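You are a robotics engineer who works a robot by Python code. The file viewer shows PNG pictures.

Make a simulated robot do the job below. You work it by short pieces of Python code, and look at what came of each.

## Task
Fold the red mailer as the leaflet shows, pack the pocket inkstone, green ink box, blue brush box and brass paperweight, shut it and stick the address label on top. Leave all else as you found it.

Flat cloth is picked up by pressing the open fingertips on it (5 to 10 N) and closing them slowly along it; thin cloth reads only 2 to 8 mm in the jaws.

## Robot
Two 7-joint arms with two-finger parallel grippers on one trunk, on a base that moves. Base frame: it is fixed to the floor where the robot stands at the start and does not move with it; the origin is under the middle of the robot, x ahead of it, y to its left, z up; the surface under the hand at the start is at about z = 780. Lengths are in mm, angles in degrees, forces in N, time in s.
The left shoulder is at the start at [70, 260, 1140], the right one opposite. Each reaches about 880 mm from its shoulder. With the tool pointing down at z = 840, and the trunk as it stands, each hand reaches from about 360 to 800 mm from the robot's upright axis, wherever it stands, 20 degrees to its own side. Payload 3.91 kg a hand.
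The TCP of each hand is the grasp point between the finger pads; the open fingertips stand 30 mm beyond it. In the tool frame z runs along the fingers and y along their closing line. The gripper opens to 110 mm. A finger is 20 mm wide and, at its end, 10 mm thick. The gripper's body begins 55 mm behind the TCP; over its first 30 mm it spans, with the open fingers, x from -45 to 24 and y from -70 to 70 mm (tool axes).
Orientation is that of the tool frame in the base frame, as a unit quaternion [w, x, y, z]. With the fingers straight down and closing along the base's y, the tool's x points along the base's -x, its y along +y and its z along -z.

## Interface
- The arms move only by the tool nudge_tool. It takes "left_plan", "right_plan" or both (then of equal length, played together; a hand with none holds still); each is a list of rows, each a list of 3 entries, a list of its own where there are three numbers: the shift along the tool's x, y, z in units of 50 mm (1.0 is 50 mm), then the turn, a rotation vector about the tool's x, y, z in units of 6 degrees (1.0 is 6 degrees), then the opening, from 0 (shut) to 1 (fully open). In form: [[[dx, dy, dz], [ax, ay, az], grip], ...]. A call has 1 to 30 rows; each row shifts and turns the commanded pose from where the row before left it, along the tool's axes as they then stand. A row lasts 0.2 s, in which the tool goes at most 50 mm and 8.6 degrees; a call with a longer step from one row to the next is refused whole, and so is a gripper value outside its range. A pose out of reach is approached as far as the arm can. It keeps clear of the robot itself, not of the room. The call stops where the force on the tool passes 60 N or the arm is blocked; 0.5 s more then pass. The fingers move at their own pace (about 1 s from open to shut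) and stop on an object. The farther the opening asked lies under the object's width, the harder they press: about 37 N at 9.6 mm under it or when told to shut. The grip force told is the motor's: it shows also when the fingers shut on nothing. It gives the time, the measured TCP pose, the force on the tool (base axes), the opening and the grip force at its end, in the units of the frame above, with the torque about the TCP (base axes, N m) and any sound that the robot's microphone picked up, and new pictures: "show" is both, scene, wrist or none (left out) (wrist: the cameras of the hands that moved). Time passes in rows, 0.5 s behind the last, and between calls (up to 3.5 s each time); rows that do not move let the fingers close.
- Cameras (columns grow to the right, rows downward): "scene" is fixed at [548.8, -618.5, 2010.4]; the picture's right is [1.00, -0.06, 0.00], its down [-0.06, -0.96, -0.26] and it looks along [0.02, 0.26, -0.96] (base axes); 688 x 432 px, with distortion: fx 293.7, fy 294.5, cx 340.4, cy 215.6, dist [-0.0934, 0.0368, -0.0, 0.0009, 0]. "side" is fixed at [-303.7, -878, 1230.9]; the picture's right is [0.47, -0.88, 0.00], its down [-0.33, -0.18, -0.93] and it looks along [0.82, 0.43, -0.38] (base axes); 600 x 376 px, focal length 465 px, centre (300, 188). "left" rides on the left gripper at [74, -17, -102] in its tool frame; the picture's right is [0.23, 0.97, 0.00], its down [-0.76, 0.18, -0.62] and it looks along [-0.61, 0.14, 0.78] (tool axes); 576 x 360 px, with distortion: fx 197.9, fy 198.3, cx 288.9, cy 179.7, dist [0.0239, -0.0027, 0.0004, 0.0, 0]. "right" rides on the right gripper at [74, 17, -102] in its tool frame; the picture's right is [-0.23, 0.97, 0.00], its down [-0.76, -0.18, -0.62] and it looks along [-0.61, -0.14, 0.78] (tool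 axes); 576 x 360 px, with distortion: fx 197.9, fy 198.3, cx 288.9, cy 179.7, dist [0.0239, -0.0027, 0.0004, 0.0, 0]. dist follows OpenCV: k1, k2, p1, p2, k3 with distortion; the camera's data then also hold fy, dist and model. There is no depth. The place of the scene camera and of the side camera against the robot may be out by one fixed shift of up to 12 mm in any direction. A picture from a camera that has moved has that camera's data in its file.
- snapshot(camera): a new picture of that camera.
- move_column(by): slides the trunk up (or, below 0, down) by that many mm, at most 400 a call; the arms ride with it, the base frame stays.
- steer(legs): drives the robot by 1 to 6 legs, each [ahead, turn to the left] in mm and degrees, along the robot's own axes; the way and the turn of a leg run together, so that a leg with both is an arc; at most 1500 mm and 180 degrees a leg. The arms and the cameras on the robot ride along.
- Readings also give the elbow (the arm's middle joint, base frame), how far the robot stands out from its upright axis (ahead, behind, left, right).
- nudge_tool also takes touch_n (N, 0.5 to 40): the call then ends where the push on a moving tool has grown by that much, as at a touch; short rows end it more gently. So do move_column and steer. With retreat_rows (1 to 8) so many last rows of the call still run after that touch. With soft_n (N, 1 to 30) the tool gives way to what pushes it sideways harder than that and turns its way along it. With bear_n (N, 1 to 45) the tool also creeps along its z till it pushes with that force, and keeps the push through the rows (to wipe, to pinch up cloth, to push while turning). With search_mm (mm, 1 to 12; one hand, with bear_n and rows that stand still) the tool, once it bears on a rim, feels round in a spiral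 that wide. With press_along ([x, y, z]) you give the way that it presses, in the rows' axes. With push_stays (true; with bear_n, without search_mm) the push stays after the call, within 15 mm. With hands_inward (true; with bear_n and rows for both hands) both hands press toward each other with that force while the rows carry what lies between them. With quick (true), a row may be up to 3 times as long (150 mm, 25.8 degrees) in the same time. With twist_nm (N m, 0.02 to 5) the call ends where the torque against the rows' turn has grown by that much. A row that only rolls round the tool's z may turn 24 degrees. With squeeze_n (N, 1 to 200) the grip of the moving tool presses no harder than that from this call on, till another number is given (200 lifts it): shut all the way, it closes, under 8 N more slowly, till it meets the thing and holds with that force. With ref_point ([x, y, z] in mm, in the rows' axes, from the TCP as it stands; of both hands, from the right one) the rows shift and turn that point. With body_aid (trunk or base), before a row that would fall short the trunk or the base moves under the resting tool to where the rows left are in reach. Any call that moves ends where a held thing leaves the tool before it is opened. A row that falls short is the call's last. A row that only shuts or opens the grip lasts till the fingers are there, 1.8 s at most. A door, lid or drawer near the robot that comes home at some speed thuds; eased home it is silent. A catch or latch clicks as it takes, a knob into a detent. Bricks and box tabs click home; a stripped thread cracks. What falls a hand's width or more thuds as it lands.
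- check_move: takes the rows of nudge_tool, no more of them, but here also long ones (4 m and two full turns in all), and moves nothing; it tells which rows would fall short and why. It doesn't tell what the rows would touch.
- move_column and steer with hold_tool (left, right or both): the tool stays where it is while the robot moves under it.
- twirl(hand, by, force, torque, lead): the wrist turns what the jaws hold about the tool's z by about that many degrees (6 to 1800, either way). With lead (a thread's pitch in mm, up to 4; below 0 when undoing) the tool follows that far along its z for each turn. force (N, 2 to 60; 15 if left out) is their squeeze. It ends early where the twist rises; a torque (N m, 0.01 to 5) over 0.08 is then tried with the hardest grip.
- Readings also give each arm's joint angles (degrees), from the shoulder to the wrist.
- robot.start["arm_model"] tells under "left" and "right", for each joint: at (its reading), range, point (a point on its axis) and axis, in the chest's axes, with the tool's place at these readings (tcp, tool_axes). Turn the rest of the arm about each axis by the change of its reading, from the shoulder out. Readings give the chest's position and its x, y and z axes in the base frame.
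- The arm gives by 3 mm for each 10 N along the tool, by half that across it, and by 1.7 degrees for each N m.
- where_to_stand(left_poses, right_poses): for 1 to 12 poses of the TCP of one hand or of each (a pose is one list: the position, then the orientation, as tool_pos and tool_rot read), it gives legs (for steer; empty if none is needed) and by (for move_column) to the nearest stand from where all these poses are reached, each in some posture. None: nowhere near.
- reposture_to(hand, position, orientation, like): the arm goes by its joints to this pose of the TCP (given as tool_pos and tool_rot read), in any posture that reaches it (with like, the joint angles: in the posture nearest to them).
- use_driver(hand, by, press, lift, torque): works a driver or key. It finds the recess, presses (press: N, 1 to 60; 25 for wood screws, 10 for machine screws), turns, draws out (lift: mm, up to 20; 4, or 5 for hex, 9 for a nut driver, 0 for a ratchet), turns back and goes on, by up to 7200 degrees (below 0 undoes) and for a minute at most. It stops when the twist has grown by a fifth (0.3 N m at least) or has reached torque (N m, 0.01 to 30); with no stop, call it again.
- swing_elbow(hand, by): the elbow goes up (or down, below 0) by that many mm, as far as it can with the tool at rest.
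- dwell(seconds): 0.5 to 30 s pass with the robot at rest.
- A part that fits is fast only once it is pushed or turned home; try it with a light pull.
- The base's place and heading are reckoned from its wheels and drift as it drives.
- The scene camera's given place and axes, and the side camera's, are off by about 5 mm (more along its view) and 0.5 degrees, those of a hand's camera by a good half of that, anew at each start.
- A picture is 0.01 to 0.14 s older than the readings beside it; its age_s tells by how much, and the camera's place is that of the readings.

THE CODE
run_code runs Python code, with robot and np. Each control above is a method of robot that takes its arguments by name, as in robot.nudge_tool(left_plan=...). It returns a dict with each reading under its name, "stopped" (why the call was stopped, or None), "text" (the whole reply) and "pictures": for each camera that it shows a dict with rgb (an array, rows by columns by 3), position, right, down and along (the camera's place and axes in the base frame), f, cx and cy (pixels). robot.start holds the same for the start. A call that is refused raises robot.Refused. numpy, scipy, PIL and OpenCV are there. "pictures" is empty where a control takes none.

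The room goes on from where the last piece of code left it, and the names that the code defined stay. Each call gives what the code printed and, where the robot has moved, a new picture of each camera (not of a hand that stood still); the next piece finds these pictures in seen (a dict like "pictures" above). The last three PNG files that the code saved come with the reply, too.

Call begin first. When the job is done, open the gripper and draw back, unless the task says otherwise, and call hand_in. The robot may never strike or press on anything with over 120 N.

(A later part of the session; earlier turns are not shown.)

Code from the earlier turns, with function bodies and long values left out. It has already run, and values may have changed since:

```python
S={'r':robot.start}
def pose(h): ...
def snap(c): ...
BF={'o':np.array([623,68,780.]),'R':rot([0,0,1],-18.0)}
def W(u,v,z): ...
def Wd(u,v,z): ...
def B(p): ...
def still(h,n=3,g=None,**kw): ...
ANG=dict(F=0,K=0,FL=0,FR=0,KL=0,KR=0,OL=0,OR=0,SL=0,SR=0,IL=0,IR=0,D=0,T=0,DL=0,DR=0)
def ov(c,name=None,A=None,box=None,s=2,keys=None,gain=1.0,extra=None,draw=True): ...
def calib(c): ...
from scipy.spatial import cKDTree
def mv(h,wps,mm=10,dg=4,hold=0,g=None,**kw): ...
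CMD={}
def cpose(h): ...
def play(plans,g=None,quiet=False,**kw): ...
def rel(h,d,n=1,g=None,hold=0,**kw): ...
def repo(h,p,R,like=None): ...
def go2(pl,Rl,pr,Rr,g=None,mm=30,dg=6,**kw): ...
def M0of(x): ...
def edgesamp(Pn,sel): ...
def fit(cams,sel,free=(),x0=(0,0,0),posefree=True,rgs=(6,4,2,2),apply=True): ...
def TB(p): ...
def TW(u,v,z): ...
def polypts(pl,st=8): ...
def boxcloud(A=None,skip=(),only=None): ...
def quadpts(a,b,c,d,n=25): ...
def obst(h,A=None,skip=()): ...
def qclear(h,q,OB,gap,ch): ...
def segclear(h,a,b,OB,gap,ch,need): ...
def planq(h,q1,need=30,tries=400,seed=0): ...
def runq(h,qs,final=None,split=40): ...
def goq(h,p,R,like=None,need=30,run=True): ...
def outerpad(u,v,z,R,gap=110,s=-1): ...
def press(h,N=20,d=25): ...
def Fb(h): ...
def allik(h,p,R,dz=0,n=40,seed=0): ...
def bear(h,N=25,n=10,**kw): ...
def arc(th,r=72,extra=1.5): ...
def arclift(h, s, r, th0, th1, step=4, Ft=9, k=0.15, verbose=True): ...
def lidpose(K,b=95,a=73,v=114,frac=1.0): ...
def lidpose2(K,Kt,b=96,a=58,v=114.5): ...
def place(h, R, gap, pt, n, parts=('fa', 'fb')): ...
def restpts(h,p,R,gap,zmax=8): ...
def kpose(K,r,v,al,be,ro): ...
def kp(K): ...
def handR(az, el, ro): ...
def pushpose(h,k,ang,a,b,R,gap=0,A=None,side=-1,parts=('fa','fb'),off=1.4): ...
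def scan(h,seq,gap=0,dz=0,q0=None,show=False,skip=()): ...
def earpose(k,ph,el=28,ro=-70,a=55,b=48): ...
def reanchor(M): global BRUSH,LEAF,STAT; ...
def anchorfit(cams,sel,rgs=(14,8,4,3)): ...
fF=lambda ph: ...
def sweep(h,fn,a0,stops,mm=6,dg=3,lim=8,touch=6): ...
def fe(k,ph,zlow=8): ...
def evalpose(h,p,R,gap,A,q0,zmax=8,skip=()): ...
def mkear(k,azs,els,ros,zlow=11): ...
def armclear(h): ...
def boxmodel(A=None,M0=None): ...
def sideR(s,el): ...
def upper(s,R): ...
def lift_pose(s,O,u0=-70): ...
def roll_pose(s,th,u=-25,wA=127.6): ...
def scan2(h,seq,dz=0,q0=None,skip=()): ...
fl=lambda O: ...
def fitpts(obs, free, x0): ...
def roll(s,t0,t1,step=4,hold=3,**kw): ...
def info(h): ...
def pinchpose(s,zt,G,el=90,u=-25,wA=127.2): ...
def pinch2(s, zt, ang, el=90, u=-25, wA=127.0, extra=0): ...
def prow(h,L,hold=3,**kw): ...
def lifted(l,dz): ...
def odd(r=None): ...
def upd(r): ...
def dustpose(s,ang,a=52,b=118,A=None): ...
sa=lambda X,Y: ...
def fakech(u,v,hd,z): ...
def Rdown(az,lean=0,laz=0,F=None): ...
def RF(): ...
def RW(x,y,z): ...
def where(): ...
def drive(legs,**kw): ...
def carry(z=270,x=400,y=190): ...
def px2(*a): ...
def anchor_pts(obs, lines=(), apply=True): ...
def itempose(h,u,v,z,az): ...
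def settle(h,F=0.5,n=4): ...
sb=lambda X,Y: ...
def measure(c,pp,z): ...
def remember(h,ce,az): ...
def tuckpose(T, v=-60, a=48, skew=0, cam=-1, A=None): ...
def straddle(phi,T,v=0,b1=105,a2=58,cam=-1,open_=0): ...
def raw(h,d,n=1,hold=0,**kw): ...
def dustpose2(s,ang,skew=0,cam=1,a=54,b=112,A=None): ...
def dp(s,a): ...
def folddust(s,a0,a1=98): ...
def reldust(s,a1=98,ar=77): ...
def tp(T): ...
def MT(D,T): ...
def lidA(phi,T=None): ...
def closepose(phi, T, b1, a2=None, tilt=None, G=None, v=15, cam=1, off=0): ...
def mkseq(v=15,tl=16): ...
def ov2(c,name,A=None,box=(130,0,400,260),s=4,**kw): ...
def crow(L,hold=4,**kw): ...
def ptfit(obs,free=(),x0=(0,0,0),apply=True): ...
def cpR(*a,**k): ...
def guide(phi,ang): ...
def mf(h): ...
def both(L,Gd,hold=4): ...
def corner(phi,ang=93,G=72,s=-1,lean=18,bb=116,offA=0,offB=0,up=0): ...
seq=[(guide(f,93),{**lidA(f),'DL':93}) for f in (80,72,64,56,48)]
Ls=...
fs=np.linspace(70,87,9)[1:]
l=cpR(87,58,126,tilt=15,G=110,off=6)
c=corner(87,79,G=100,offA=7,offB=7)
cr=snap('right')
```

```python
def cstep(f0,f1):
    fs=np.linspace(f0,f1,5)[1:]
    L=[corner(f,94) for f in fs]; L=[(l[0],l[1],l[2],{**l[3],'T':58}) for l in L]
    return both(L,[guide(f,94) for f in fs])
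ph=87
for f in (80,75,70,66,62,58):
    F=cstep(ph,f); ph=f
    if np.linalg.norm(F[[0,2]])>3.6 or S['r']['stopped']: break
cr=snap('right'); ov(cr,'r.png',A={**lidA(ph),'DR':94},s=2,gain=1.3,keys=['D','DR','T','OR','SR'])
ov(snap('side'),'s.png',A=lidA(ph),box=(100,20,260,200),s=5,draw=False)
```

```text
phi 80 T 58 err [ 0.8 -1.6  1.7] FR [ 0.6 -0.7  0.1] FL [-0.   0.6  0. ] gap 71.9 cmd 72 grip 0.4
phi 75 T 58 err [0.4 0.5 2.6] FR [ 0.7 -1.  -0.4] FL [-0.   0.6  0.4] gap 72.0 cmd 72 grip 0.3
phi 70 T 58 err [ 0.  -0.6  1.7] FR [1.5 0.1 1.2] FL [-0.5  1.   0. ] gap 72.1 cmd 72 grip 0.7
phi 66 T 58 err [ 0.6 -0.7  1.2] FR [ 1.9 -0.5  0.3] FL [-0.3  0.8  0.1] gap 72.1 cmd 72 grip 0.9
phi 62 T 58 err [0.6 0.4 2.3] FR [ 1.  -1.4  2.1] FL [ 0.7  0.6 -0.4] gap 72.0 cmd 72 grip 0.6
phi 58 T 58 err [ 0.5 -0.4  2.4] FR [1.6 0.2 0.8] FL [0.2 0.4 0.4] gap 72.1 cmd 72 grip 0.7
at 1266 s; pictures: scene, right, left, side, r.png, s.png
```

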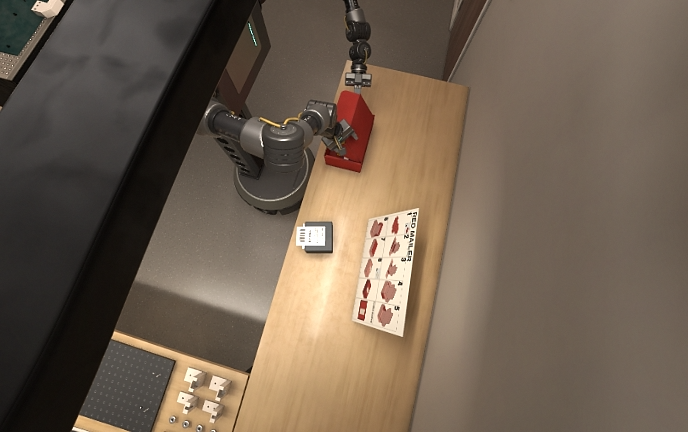

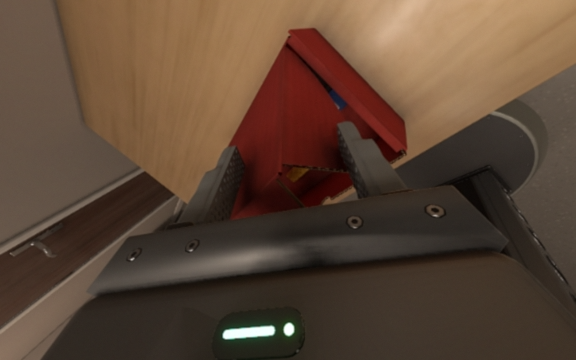

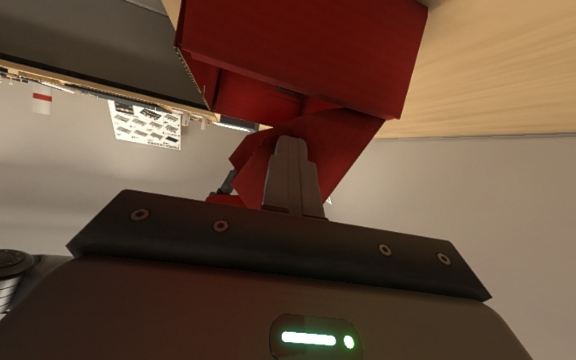

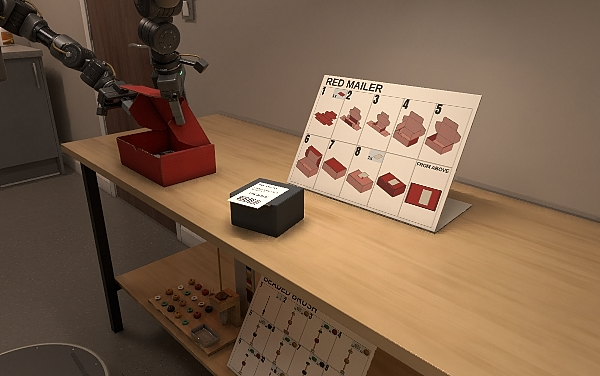

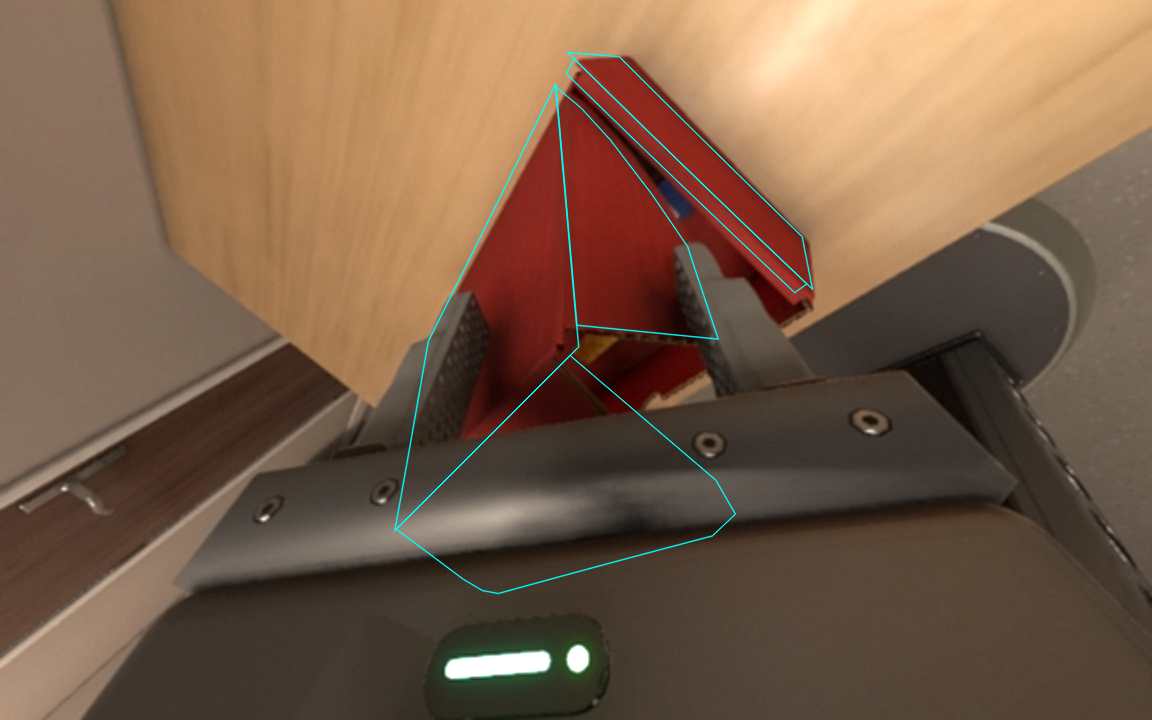

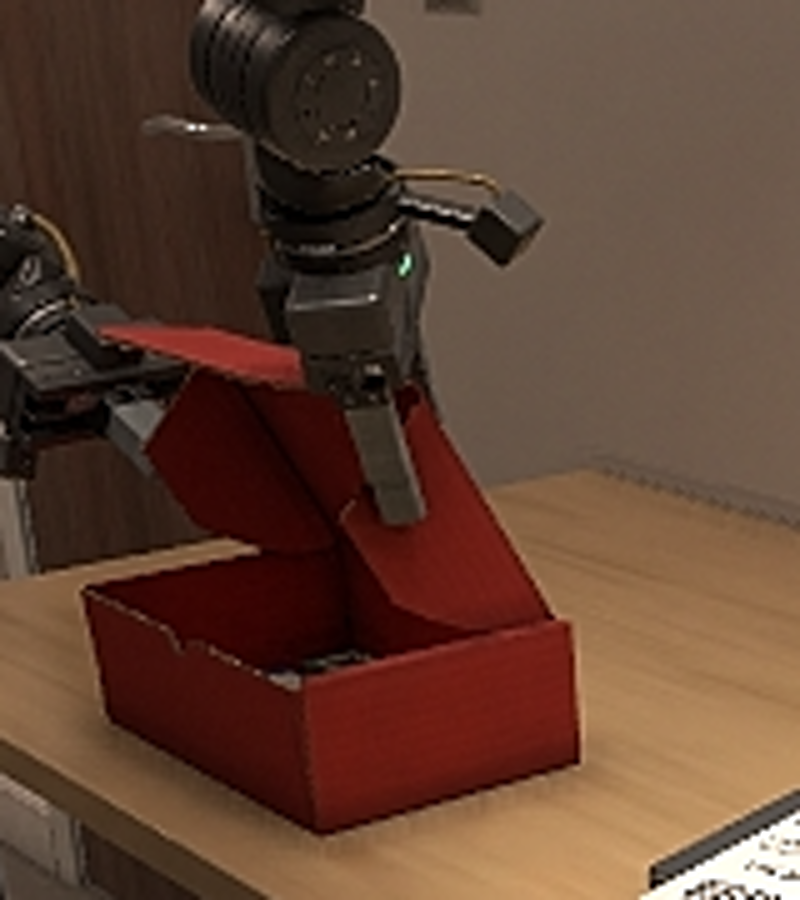

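```python
for f in (54,50,46):
    F=cstep(ph,f); ph=f
    if np.linalg.norm(F[[0,2]])>4.5 or S['r']['stopped']: break
p,R=cpose('left'); mv('left',[(p-R[:,2]*70,R)],mm=10,hold=2)
cr=snap('right'); ov(cr,'r.png',A={**lidA(ph),'DR':94},s=2,gain=1.3,keys=['D','DR','T','OR','SR'])
cl=snap('left'); ov(cl,'l.png',A={**lidA(ph),'DL':90},s=2,gain=1.3,keys=['D','DL','T','OL','SL','F'])
ov(snap('side'),'s.png',A=lidA(ph),box=(100,40,260,200),s=5,draw=False)
```

```text
phi 54 T 58 err [ 0.3 -1.3  2.8] FR [1.5 0.1 1.6] FL [0.1 0.4 0.1] gap 72.3 cmd 72 grip 1.7
phi 50 T 58 err [ 1.  -1.2  3.4] FR [ 1.5 -1.2  0.6] FL [0.3 0.2 0.3] gap 71.9 cmd 72 grip 0.9
phi 46 T 58 err [-0.4 -0.1  2.2] FR [ 1.  -1.7  1.4] FL [ 0.5  0.7 -0.1] gap 71.9 cmd 72 grip 0.3
l tip [-24.1 181.4 141.3] err [1.8 1.3 0.2] 0.3 F [-0.2 -0.3  0.7] Fo [ 1.8 -0.4  1.9] gap 0.1
at 1273 s; pictures: scene, right, left, side, r.png, l.png, s.png
```

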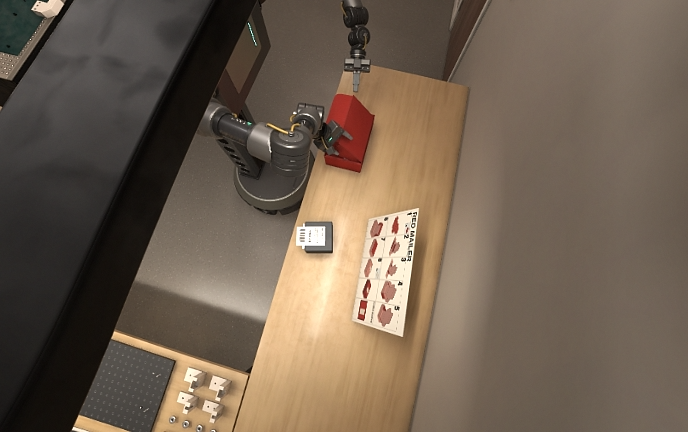

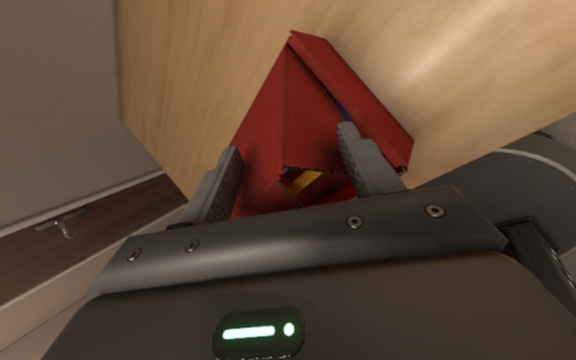

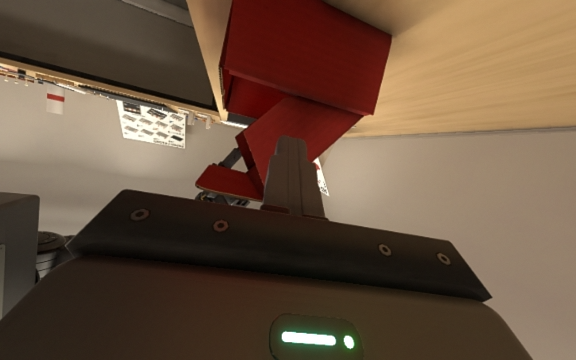

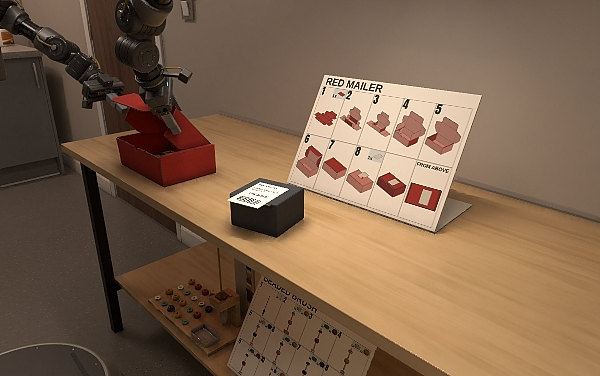

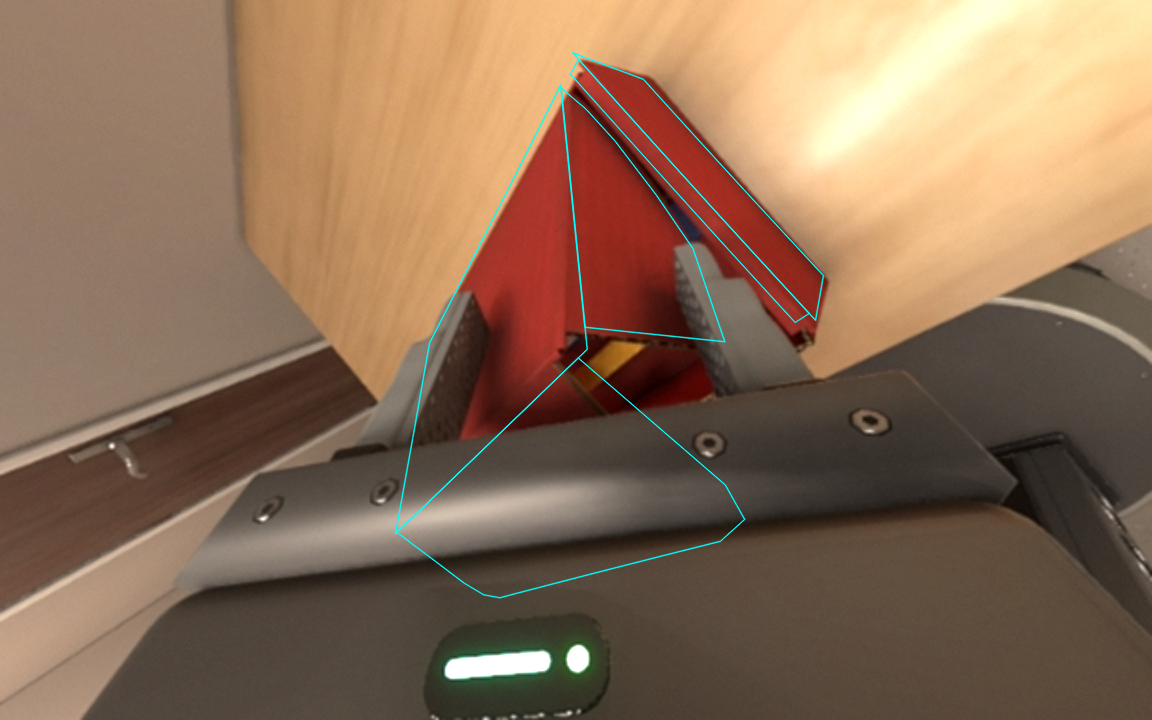

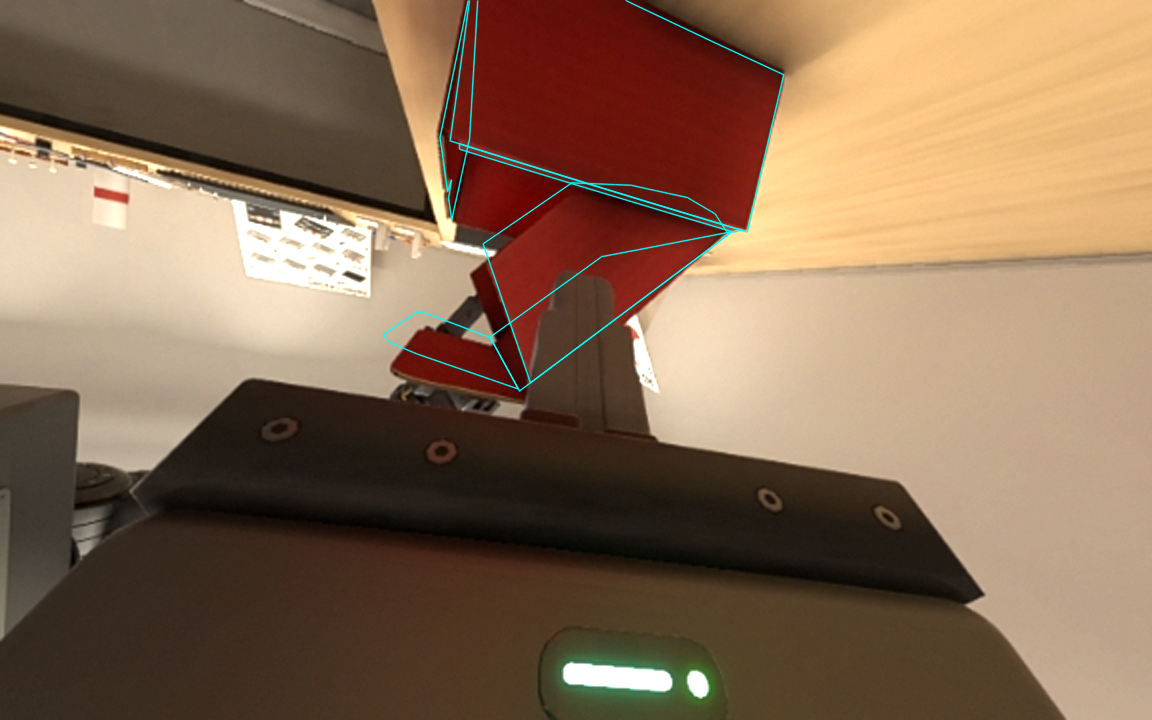

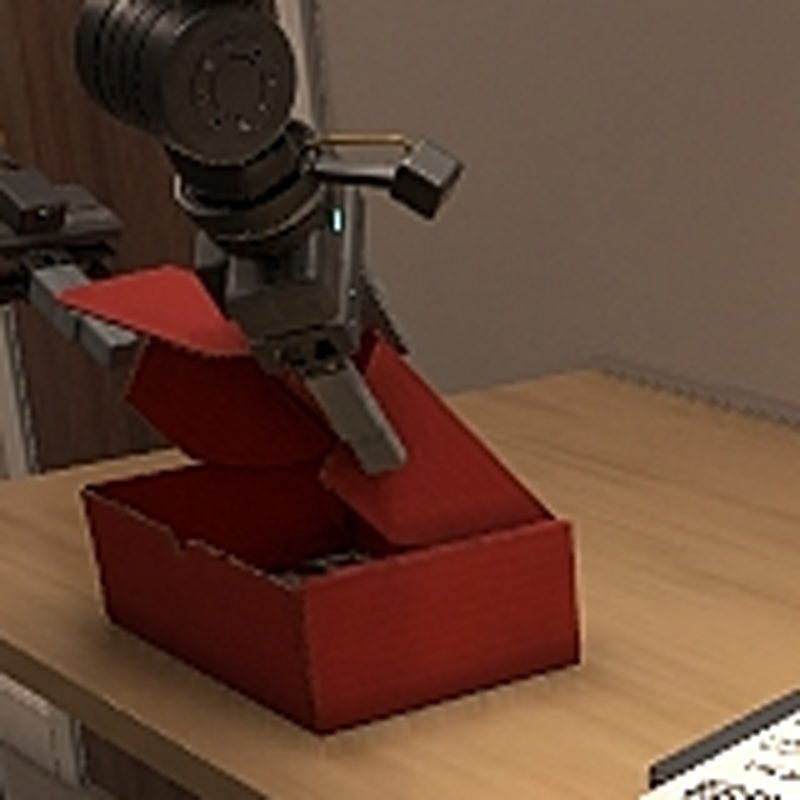

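```python
for v in (20,40,60):
    l=closepose(52,58,124,tilt=15,G=110,v=v,off=8)
    print(v,scan('left',[((l[0]-l[1][:,2]*60,l[1]),l[3]),((l[0],l[1]),l[3])],gap=110))
print(np.round(S['r']['left_joint angles']), np.round(S['r']['left_elbow']))
```

```text
20 {'err': 0, 'marg': 22, 'clear': 29, 'zmin': 265, 'other': 40, 'q0': [114, -1, -122, 87, -59, 41, 91]}
40 {'err': 0, 'marg': 25, 'clear': 29, 'zmin': 265, 'other': 58, 'q0': [115, 2, -122, 90, -59, 40, 90]}
60 {'err': 0, 'marg': 25, 'clear': 29, 'zmin': 265, 'other': 77, 'q0': [115, 5, -122, 92, -59, 39, 90]}
[  75.   60. -113.  109.   -8.   16.   57.] [ 548.  678. 1208.]
at 1273 s; pictures: none, as the robot has not moved
```

```python
ANG['DL']=ANG['DR']=90; ANG['D']=39
VL=25
l=closepose(52,58,122,tilt=15,G=110,v=VL,off=10)
pu=l[0]-l[1][:,2]*70
p,R=cpose('left'); mv('left',[(p+Wd(0,30,90),R)],mm=20,hold=0,g=1)
goq('left',pu,l[1],like=np.array([114,0,-122,88,-59,41,91.]))
CMD.pop('left',None); mv('left',[(pu,l[1])],hold=3)
cl=snap('left'); ov(cl,'l.png',s=2,gain=1.3,keys=['D','DL','T','OL','SL','F'])
ov(snap('side'),'s.png',box=(100,20,260,200),s=5,draw=False)
```

```text
l tip [-27.2 209.7 230.3] err [-1.4 -0.3 -0.9] 0.2 F [-0.4 -0.2 -0.5] Fo [ 0.6 -1.3  1.8] gap 110.0 
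goal q [ 116.   -0. -122.   86.  -59.   43.   90.] err 0.0 margin 23
direct; clear 93 32 70
left repo None [-11.1 113.9 248.1] [99.8, 34.7, -112.9, 100.8, -41.7, 31.4, 75.4]
left repo None [-12.5  24.5 296.4] [114.1, 0.2, -119.8, 85.3, -62.9, 41.5, 87.8]
l tip [-20.8  25.3 269.9] err [0.2 0.2 1.5] 0.3 F [ 0.1 -0.2 -0.2] Fo [ 2.1 -2.1  0.2] gap 110.0
at 1279 s; pictures: scene, left, side, l.png, s.png
```

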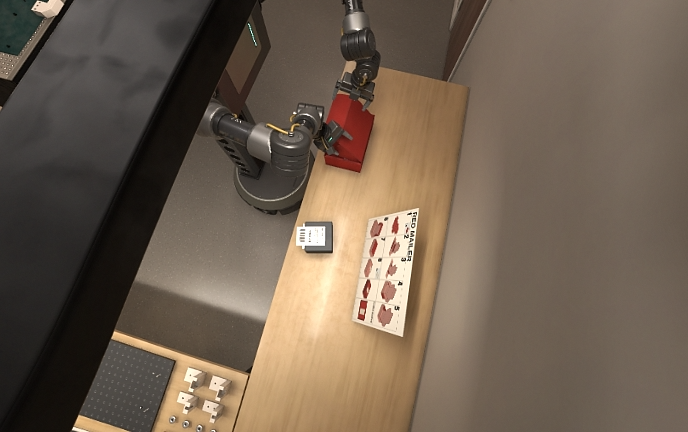

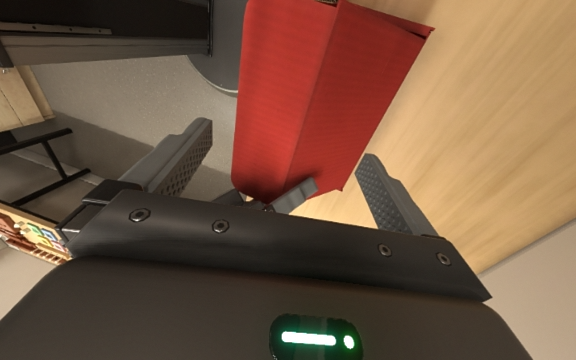

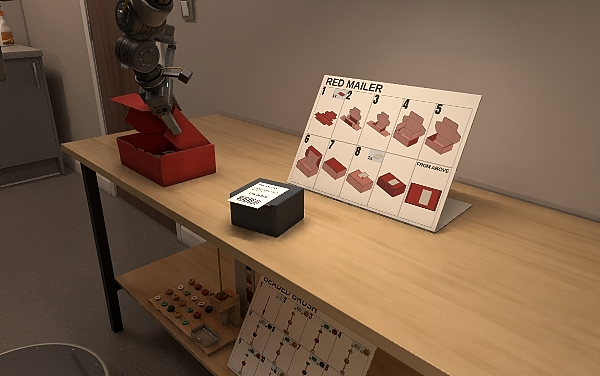

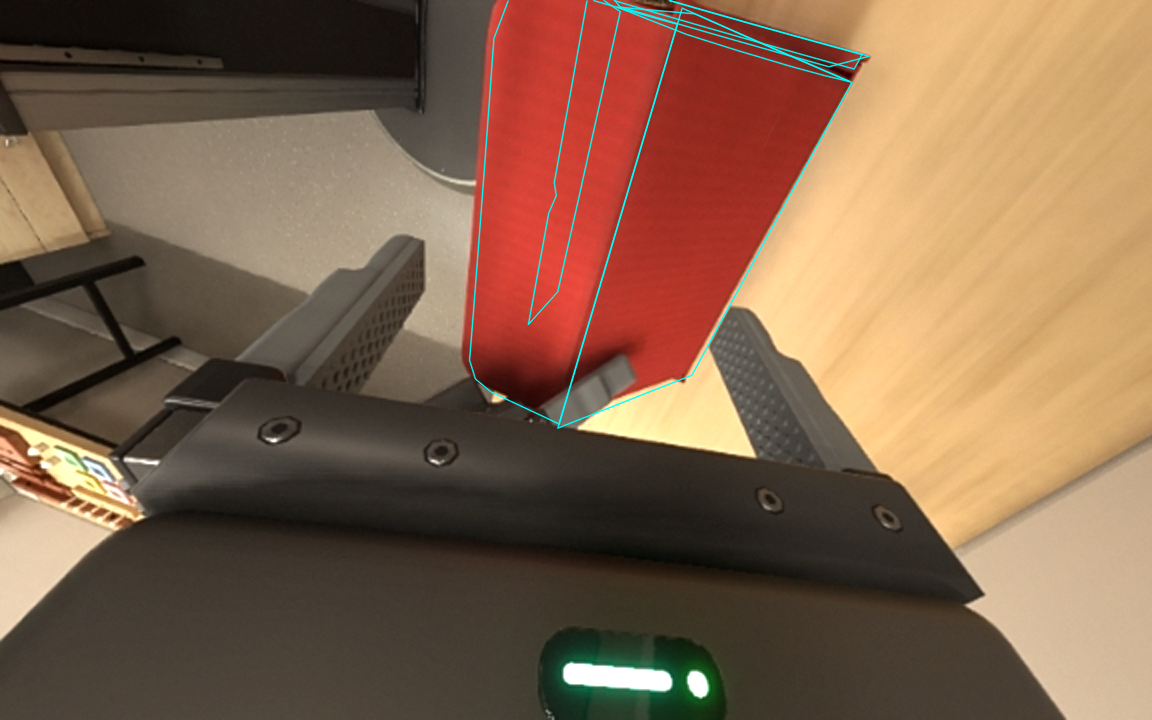

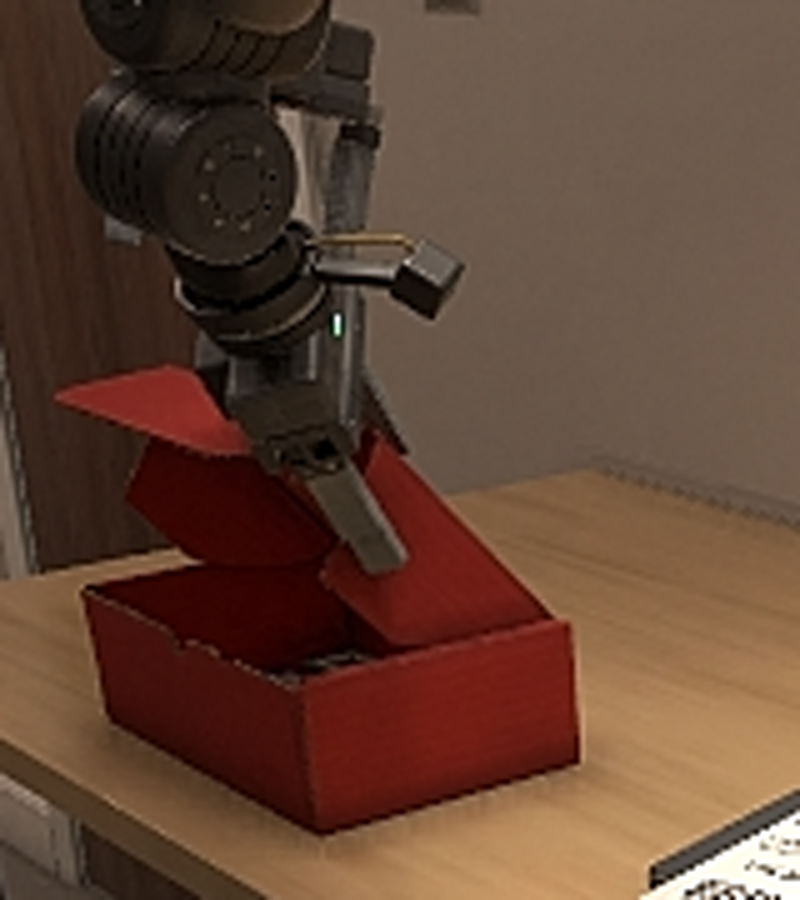

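```python
cpL=lambda *a,**k: closepose(*a,v=VL,cam=1,**k)
l=cpL(51,56,112,tilt=22,G=110,off=8)
mv('left',[(l[0]-l[1][:,2]*40,l[1]),(l[0],l[1])],mm=10,hold=2,touch_n=4)
if not S['r']['stopped']:
    crow([cpL(51,56,112,tilt=22,G=110,off=o) for o in (5,2,0)]+[cpL(f,56,112,tilt=22,G=110) for f in (50,49,48,47)])
    print('right',np.round(mf('right'),1))
    still('right',5,g=100/110)
    print('left',np.round(mf('left'),1),'right',np.round(mf('right'),1))
    p,R=cpose('right'); mv('right',[(p-R[:,2]*90,R)],mm=12,hold=3)
    print('left',np.round(mf('left'),1))
ov(snap('side'),'s.png',box=(100,20,260,200),s=5,draw=False)
```

```text
l tip [-32.4  25.  195.8] err [ 1.5  0.1 -1.1] 0.6 F [ 0.3  1.  -0.4] Fo [ 0.9 -1.4  0.9] gap 110.0 
phi 47 T 56 err [0.7 0.7 2.7] Fmean [ 1.5 -0.5  0.3] gap 110.0 cmd 110 grip 0.1
right [-0.1 -0.5  0.2]
left [ 1.5 -0.9  0.5] right [-0.1  0.1  0.1]
r tip [ -56.1 -114.2  230.5] err [0.2 0.6 2.7] 0.4 F [ 0.1 -0.6 -0.2] Fo [ 1.1 -1.  -0.7] gap 100.0 
left [ 1.4 -0.2  0.7]
at 1289 s; pictures: scene, right, left, side, s.png
```

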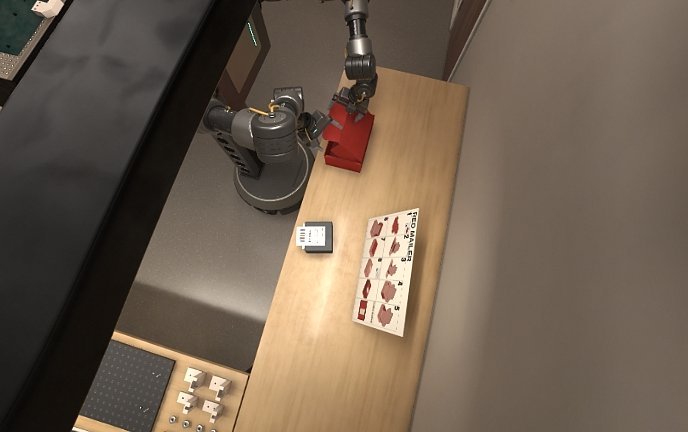

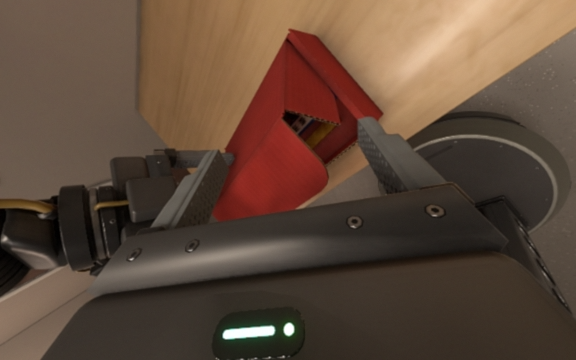

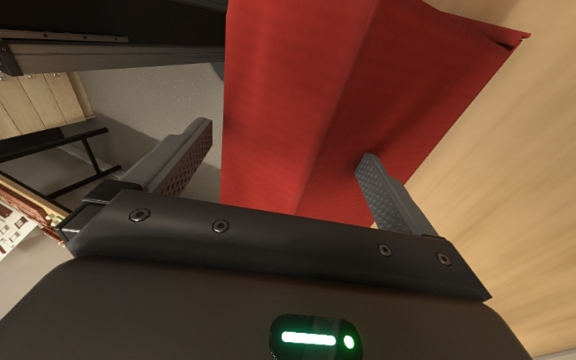

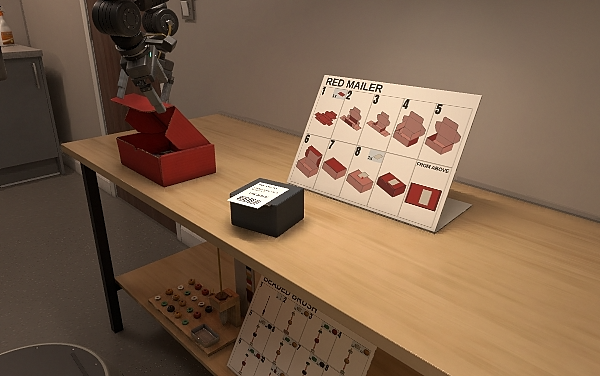

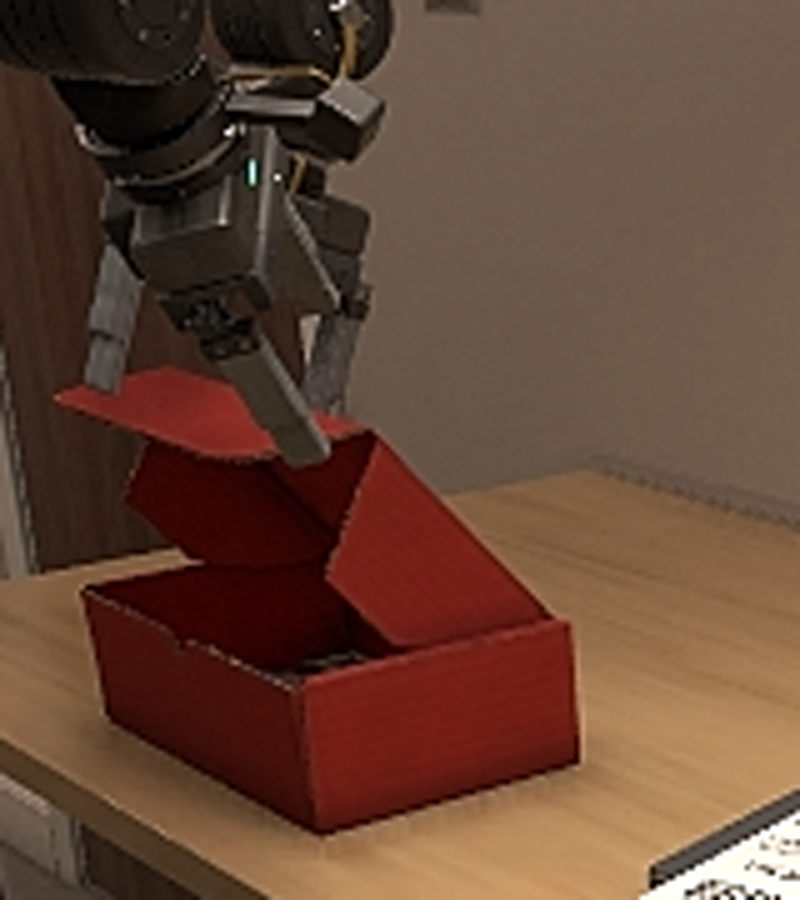

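```python
ANG['D']=40
print(np.round(S['r']['right_joint angles']))
res=[]
for az in (-50,-65,-78):
  for el in (35,50,65):
    for ro in (0,180,90,-90):
        R=handR(az,el,ro); p=place('right',R,0,W(83,10,45),Wd(1,0,0))
        try:
            o=scan('right',[((p,R),{})],gap=0,skip=('K',))
            if o['err']<2 and o['marg']>12 and o['clear']>15 and o['zmin']>25: print(az,el,ro,o)
        except Exception as e: print(az,el,ro,e)
```

```text
[ 113.   17. -123.  138.  -55.  -37.   60.]
at 1289 s; pictures: none, as the robot has not moved
```

```python
for az in (-50,-78):
  for el in (35,50,65):
    for ro in (0,180,90,-90):
        R=handR(az,el,ro); p=place('right',R,0,W(83,10,45),Wd(1,0,0))
        o=scan('right',[((p,R),{})],gap=0,skip=('K',))
        print(az,el,ro,o)
```

```text
-50 35 0 {'err': 71, 'marg': 3, 'clear': 12, 'zmin': 49, 'other': 89, 'q0': [62, -14, 41, 5, 0, -99, 52]}
-50 35 180 {'err': 74, 'marg': 0, 'clear': 12, 'zmin': 31, 'other': 83, 'q0': [65, -12, -138, 2, 0, 95, 52]}
-50 35 90 {'err': 73, 'marg': 4, 'clear': 24, 'zmin': 35, 'other': 86, 'q0': [66, -11, -137, 6, 0, 93, -38]}
-50 35 -90 {'err': 74, 'marg': 5, 'clear': 17, 'zmin': 35, 'other': 74, 'q0': [57, -18, 40, 20, 0, -107, -38]}
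-50 50 0 {'err': 33, 'marg': 4, 'clear': 15, 'zmin': 75, 'other': 63, 'q0': [64, -16, 29, 6, 0, -91, 55]}
-50 50 180 {'err': 46, 'marg': 1, 'clear': 15, 'zmin': 73, 'other': 72, 'q0': [74, -10, -146, 19, 0, 77, 55]}
-50 50 90 {'err': 46, 'marg': 1, 'clear': 17, 'zmin': 64, 'other': 72, 'q0': [74, -10, -146, 19, 0, 77, -35]}
-50 50 -90 {'err': 35, 'marg': 0, 'clear': 17, 'zmin': 64, 'other': 65, 'q0': [65, -16, 29, 2, 0, -89, -35]}
-50 65 0 {'err': 0, 'marg': 3, 'clear': 10, 'zmin': 99, 'other': 35, 'q0': [59, -20, 13, 16, -7, -89, 67]}
-50 65 180 {'err': 0, 'marg': 3, 'clear': 10, 'zmin': 108, 'other': 35, 'q0': [59, -19, 13, 16, -8, -89, -112]}
-50 65 90 {'err': 0, 'marg': 2, 'clear': 11, 'zmin': 92, 'other': 23, 'q0': [59, -21, 13, 18, 4, -89, 147]}
-50 65 -90 {'err': 0, 'marg': 3, 'clear': 11, 'zmin': 92, 'other': 34, 'q0': [59, -20, 13, 16, -7, -89, -23]}
-78 35 0 {'err': 0, 'marg': 24, 'clear': 1, 'zmin': 50, 'other': 89, 'q0': [69, 1, -121, 30, -12, 60, -127]}
-78 35 180 {'err': 0, 'marg': 24, 'clear': 1, 'zmin': 33, 'other': 98, 'q0': [69, 1, -120, 30, -16, 60, 50]}
-78 35 90 {'err': 0, 'marg': 24, 'clear': 1, 'zmin': 39, 'other': 81, 'q0': [69, 1, -119, 30, -16, 59, -40]}
-78 35 -90 {'err': 0, 'marg': 24, 'clear': 1, 'zmin': 39, 'other': 81, 'q0': [69, 1, -117, 28, -21, 60, 135]}
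-78 50 0 {'err': 0, 'marg': 24, 'clear': 1, 'zmin': 75, 'other': 61, 'q0': [76, 1, -120, 41, -31, 43, -134]}
-78 50 180 {'err': 0, 'marg': 24, 'clear': 1, 'zmin': 73, 'other': 79, 'q0': [75, 1, -116, 39, -36, 43, 41]}
-78 50 90 {'err': 0, 'marg': 24, 'clear': 2, 'zmin': 66, 'other': 62, 'q0': [75, 1, -116, 39, -36, 42, -49]}
-78 50 -90 {'err': 0, 'marg': 23, 'clear': 1, 'zmin': 66, 'other': 62, 'q0': [74, 0, -114, 38, -39, 42, 128]}
-78 65 0 {'err': 0, 'marg': 19, 'clear': 1, 'zmin': 99, 'other': 44, 'q0': [80, -4, -120, 44, -44, 32, -135]}
-78 65 180 {'err': 0, 'marg': 19, 'clear': 1, 'zmin': 108, 'other': 51, 'q0': [79, -4, -117, 42, -47, 31, 42]}
-78 65 90 {'err': 0, 'marg': 19, 'clear': 4, 'zmin': 93, 'other': 43, 'q0': [79, -4, -117, 42, -47, 31, -48]}
-78 65 -90 {'err': 0, 'marg': 19, 'clear': 1, 'zmin': 93, 'other': 43, 'q0': [78, -4, -114, 40, -50, 30, 130]}
at 1289 s; pictures: none, as the robot has not moved
```

```python
for vv in (0,-20):
 for az in (-58,-66):
  for el in (50,60):
    for ro in (0,180,90,-90):
        R=handR(az,el,ro); p=place('right',R,0,W(83,vv,60),Wd(1,0,0))
        o=scan('right',[((p,R),{})],gap=0)
        if o['err']<2 and o['marg']>8: print(vv,az,el,ro,o)
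```

```text
0 -66 50 0 {'err': 0, 'marg': 13, 'clear': 5, 'zmin': 90, 'other': 60, 'q0': [77, -5, -134, 29, -22, 63, -134]}
0 -66 50 180 {'err': 0, 'marg': 13, 'clear': 5, 'zmin': 88, 'other': 83, 'q0': [76, -6, -134, 28, -24, 63, 44]}
0 -66 50 90 {'err': 0, 'marg': 13, 'clear': 8, 'zmin': 79, 'other': 65, 'q0': [76, -6, -134, 28, -24, 63, -46]}
0 -66 50 -90 {'err': 0, 'marg': 14, 'clear': 8, 'zmin': 79, 'other': 65, 'q0': [76, -6, -133, 27, -26, 63, 133]}
0 -66 60 0 {'err': 0, 'marg': 15, 'clear': 4, 'zmin': 106, 'other': 43, 'q0': [81, -7, -132, 35, -36, 51, -140]}
0 -66 60 180 {'err': 0, 'marg': 16, 'clear': 4, 'zmin': 115, 'other': 61, 'q0': [80, -7, -130, 33, -39, 51, 36]}
0 -66 60 90 {'err': 0, 'marg': 16, 'clear': 6, 'zmin': 98, 'other': 52, 'q0': [80, -7, -130, 33, -39, 51, -54]}
0 -66 60 -90 {'err': 0, 'marg': 16, 'clear': 6, 'zmin': 98, 'other': 52, 'q0': [80, -7, -129, 33, -40, 51, 125]}
-20 -58 60 0 {'err': 0, 'marg': 9, 'clear': 6, 'zmin': 106, 'other': 47, 'q0': [58, -14, 23, 20, -39, -92, 97]}
-20 -58 60 180 {'err': 0, 'marg': 9, 'clear': 6, 'zmin': 115, 'other': 82, 'q0': [58, -14, 23, 20, -39, -92, -83]}
-20 -58 60 -90 {'err': 0, 'marg': 9, 'clear': 7, 'zmin': 98, 'other': 64, 'q0': [58, -14, 23, 20, -39, -92, 7]}
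-20 -66 50 0 {'err': 0, 'marg': 14, 'clear': 4, 'zmin': 90, 'other': 68, 'q0': [77, -3, -133, 31, -24, 62, -137]}
-20 -66 50 180 {'err': 0, 'marg': 15, 'clear': 4, 'zmin': 88, 'other': 95, 'q0': [77, -4, -132, 29, -27, 62, 40]}
-20 -66 50 90 {'err': 0, 'marg': 15, 'clear': 8, 'zmin': 79, 'other': 78, 'q0': [77, -4, -132, 29, -27, 62, -50]}
-20 -66 50 -90 {'err': 0, 'marg': 15, 'clear': 8, 'zmin': 79, 'other': 78, 'q0': [77, -4, -132, 29, -29, 63, 129]}
-20 -66 60 0 {'err': 0, 'marg': 17, 'clear': 4, 'zmin': 106, 'other': 48, 'q0': [81, -4, -130, 38, -37, 50, -143]}
-20 -66 60 180 {'err': 0, 'marg': 18, 'clear': 4, 'zmin': 115, 'other': 78, 'q0': [80, -5, -127, 35, -42, 50, 33]}
-20 -66 60 90 {'err': 0, 'marg': 18, 'clear': 6, 'zmin': 98, 'other': 62, 'q0': [80, -5, -127, 35, -42, 49, -57]}
-20 -66 60 -90 {'err': 0, 'marg': 18, 'clear': 6, 'zmin': 98, 'other': 62, 'q0': [80, -5, -127, 34, -43, 50, 122]}
at 1289 s; pictures: none, as the robot has not moved
```

```python
tree=cKDTree(boxcloud({}))
for ro in (90,-90,180):
    R=handR(-66,50,ro); p=place('right',R,0,W(83,-10,60),Wd(1,0,0))
    print(ro,'body clear',round(tree.query(restpts('right',p,R,0,-50))[0].min()),'x axis',np.round(BF['R'].T@R[:,0],2))
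```

```text
90 body clear 17 x axis [0.91 0.41 0.  ]
-90 body clear 14 x axis [-0.91 -0.41  0.  ]
180 body clear 4 x axis [ 0.31 -0.7  -0.64]
at 1289 s; pictures: none, as the robot has not moved
```

```python
Rb=handR(-66,50,90); pb=place('right',Rb,0,W(83,-10,60),Wd(1,0,0))
p,R=cpose('right'); mv('right',[(p+Wd(20,-80,40),R)],mm=20,g=0)
pre=pb+Wd(25,-25,70)
goq('right',pre,Rb,like=np.array([80,-5,-130,35,-28,60,-48.]))
CMD.pop('right',None); mv('right',[(pre,Rb),(pb+Wd(14,0,0),Rb)],mm=12,hold=3)
armclear('right')
cr=snap('right'); ov(cr,'r.png',s=2,gain=1.3,keys=['D','K','OR','T'])
ov(snap('side'),'s.png',box=(100,20,280,200),s=5,draw=False)
```

```text
r tip [ -36.2 -194.9  271.5] err [ 0.1 -0.1  3.7] 0.4 F [-0.2  0.4  0. ] Fo [-0.1  0.9  0.8] gap 0.0 
goal q [  85.   -2. -132.   32.  -30.   67.  -48.] err 0.0 margin 15
via [ 103.   11. -126.   88.  -37.    3.    3.] clear 98 31 50
right repo None [  28.3 -146.8  241.7] [109.2, 24.4, -122.4, 112.6, -46.1, -11.7, 21.1]
right repo None [ 93.7 -75.4 192.3] [102.1, 11.1, -124.9, 87.9, -38.9, 2.3, 2.0]
right repo None [118.8 -62.3 147.9] [93.7, 4.4, -129.7, 60.5, -33.0, 34.8, -22.4]
right repo None [128.2 -54.4 147.7] [85.0, -1.4, -133.6, 33.5, -26.2, 66.6, -45.5]
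r tip [109.3 -12.2  53.8] err [ 0.  -0.  -0.4] 0.5 F [-0.2  0.7 -0.2] Fo [0.9 0.2 1.7] gap 0.0 
static clearance arm 164 hand 152 elbow [-104. -192.  362.] [  73.   -8. -140.   16.  -16.   72.  -40.]
at 1298 s; pictures: scene, right, side, r.png, s.png
```

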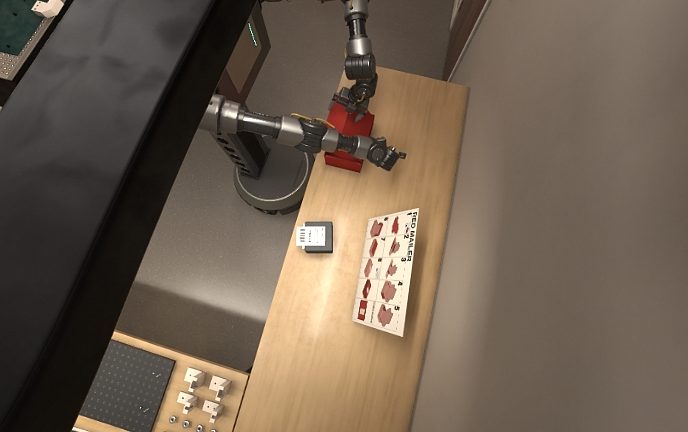

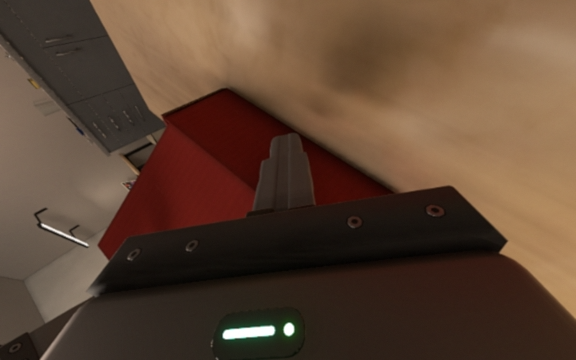

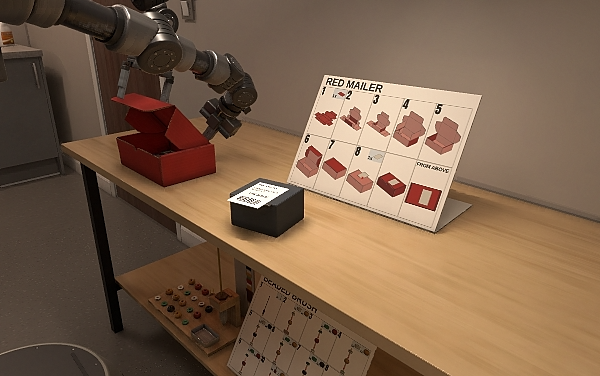

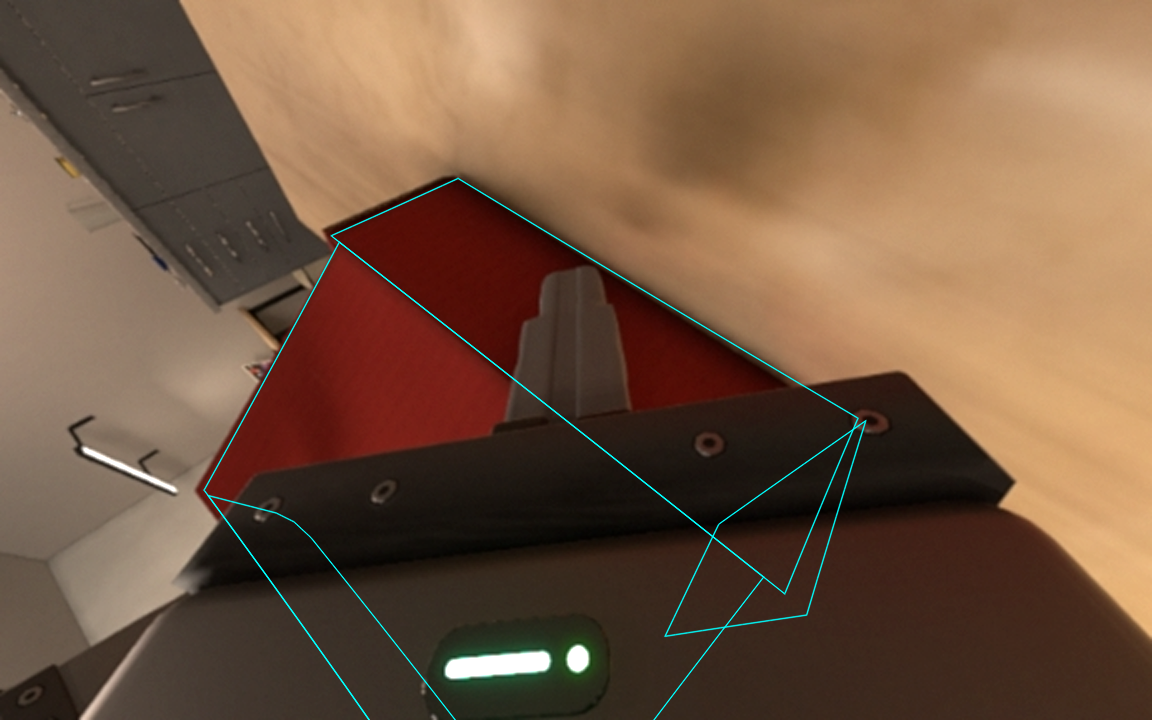

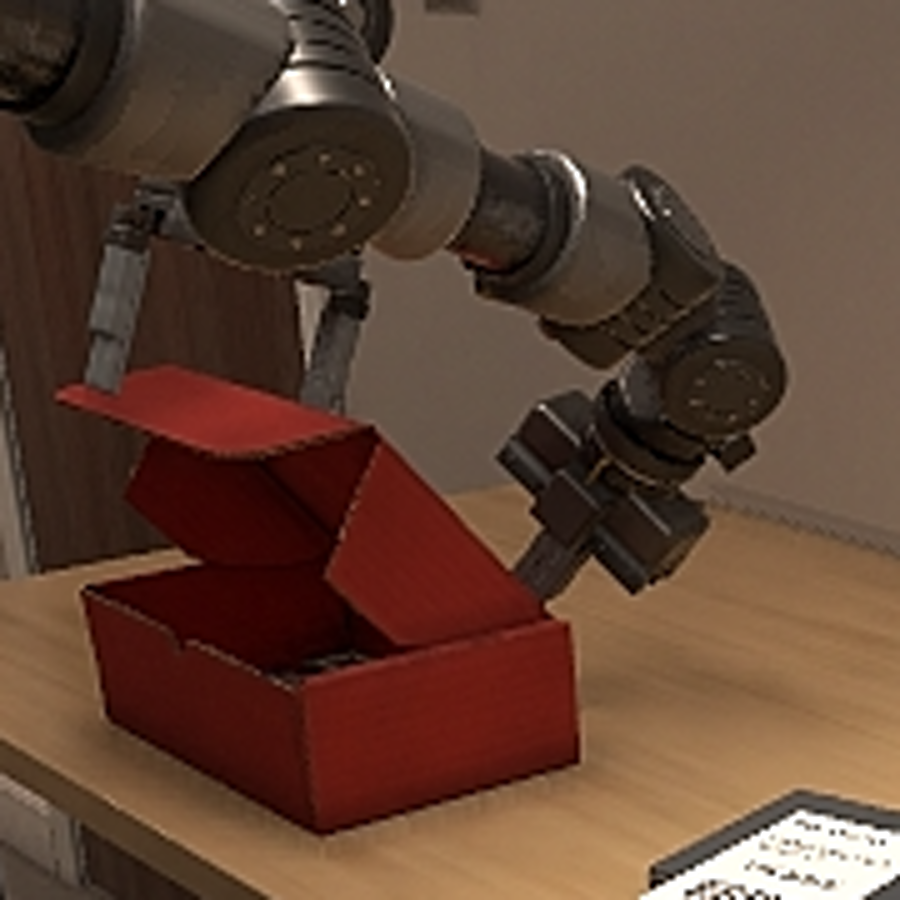

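```python
for d in (7,4,2,0.5,-1,-2.5,-4,-5.5):
    play({'right':[(pb+Wd(d,0,0),Rb)]*7},quiet=True); F=mf('right'); print(d,np.round(B(pose('right')[0])-B(pb),1),np.round(F,1))
    if F[0]>0.9: break
dback=d
```

```text
7 [ 6.5 -0.6 -1.2] [-0.   0.  -0.5]
4 [ 3.1  1.4 -0.2] [ 0.1  0.  -0.1]
2 [ 2.  -0.3 -0.9] [-0.2  0.1  0.1]
0.5 [ 0.1 -2.2 -0.8] [-0.2 -0.2  0. ]
-1 [-0.8  0.8 -0.6] [ 0.3 -0.1  0. ]
-2.5 [-3.2  0.3 -0.4] [ 0.2 -0.2 -0. ]
-4 [-3.7  0.5 -0.6] [-0.1  0.1 -0.2]
-5.5 [-5.7  0.6 -0.8] [ 0.   0.1 -0.1]
at 1310 s; pictures: scene, right, side
```

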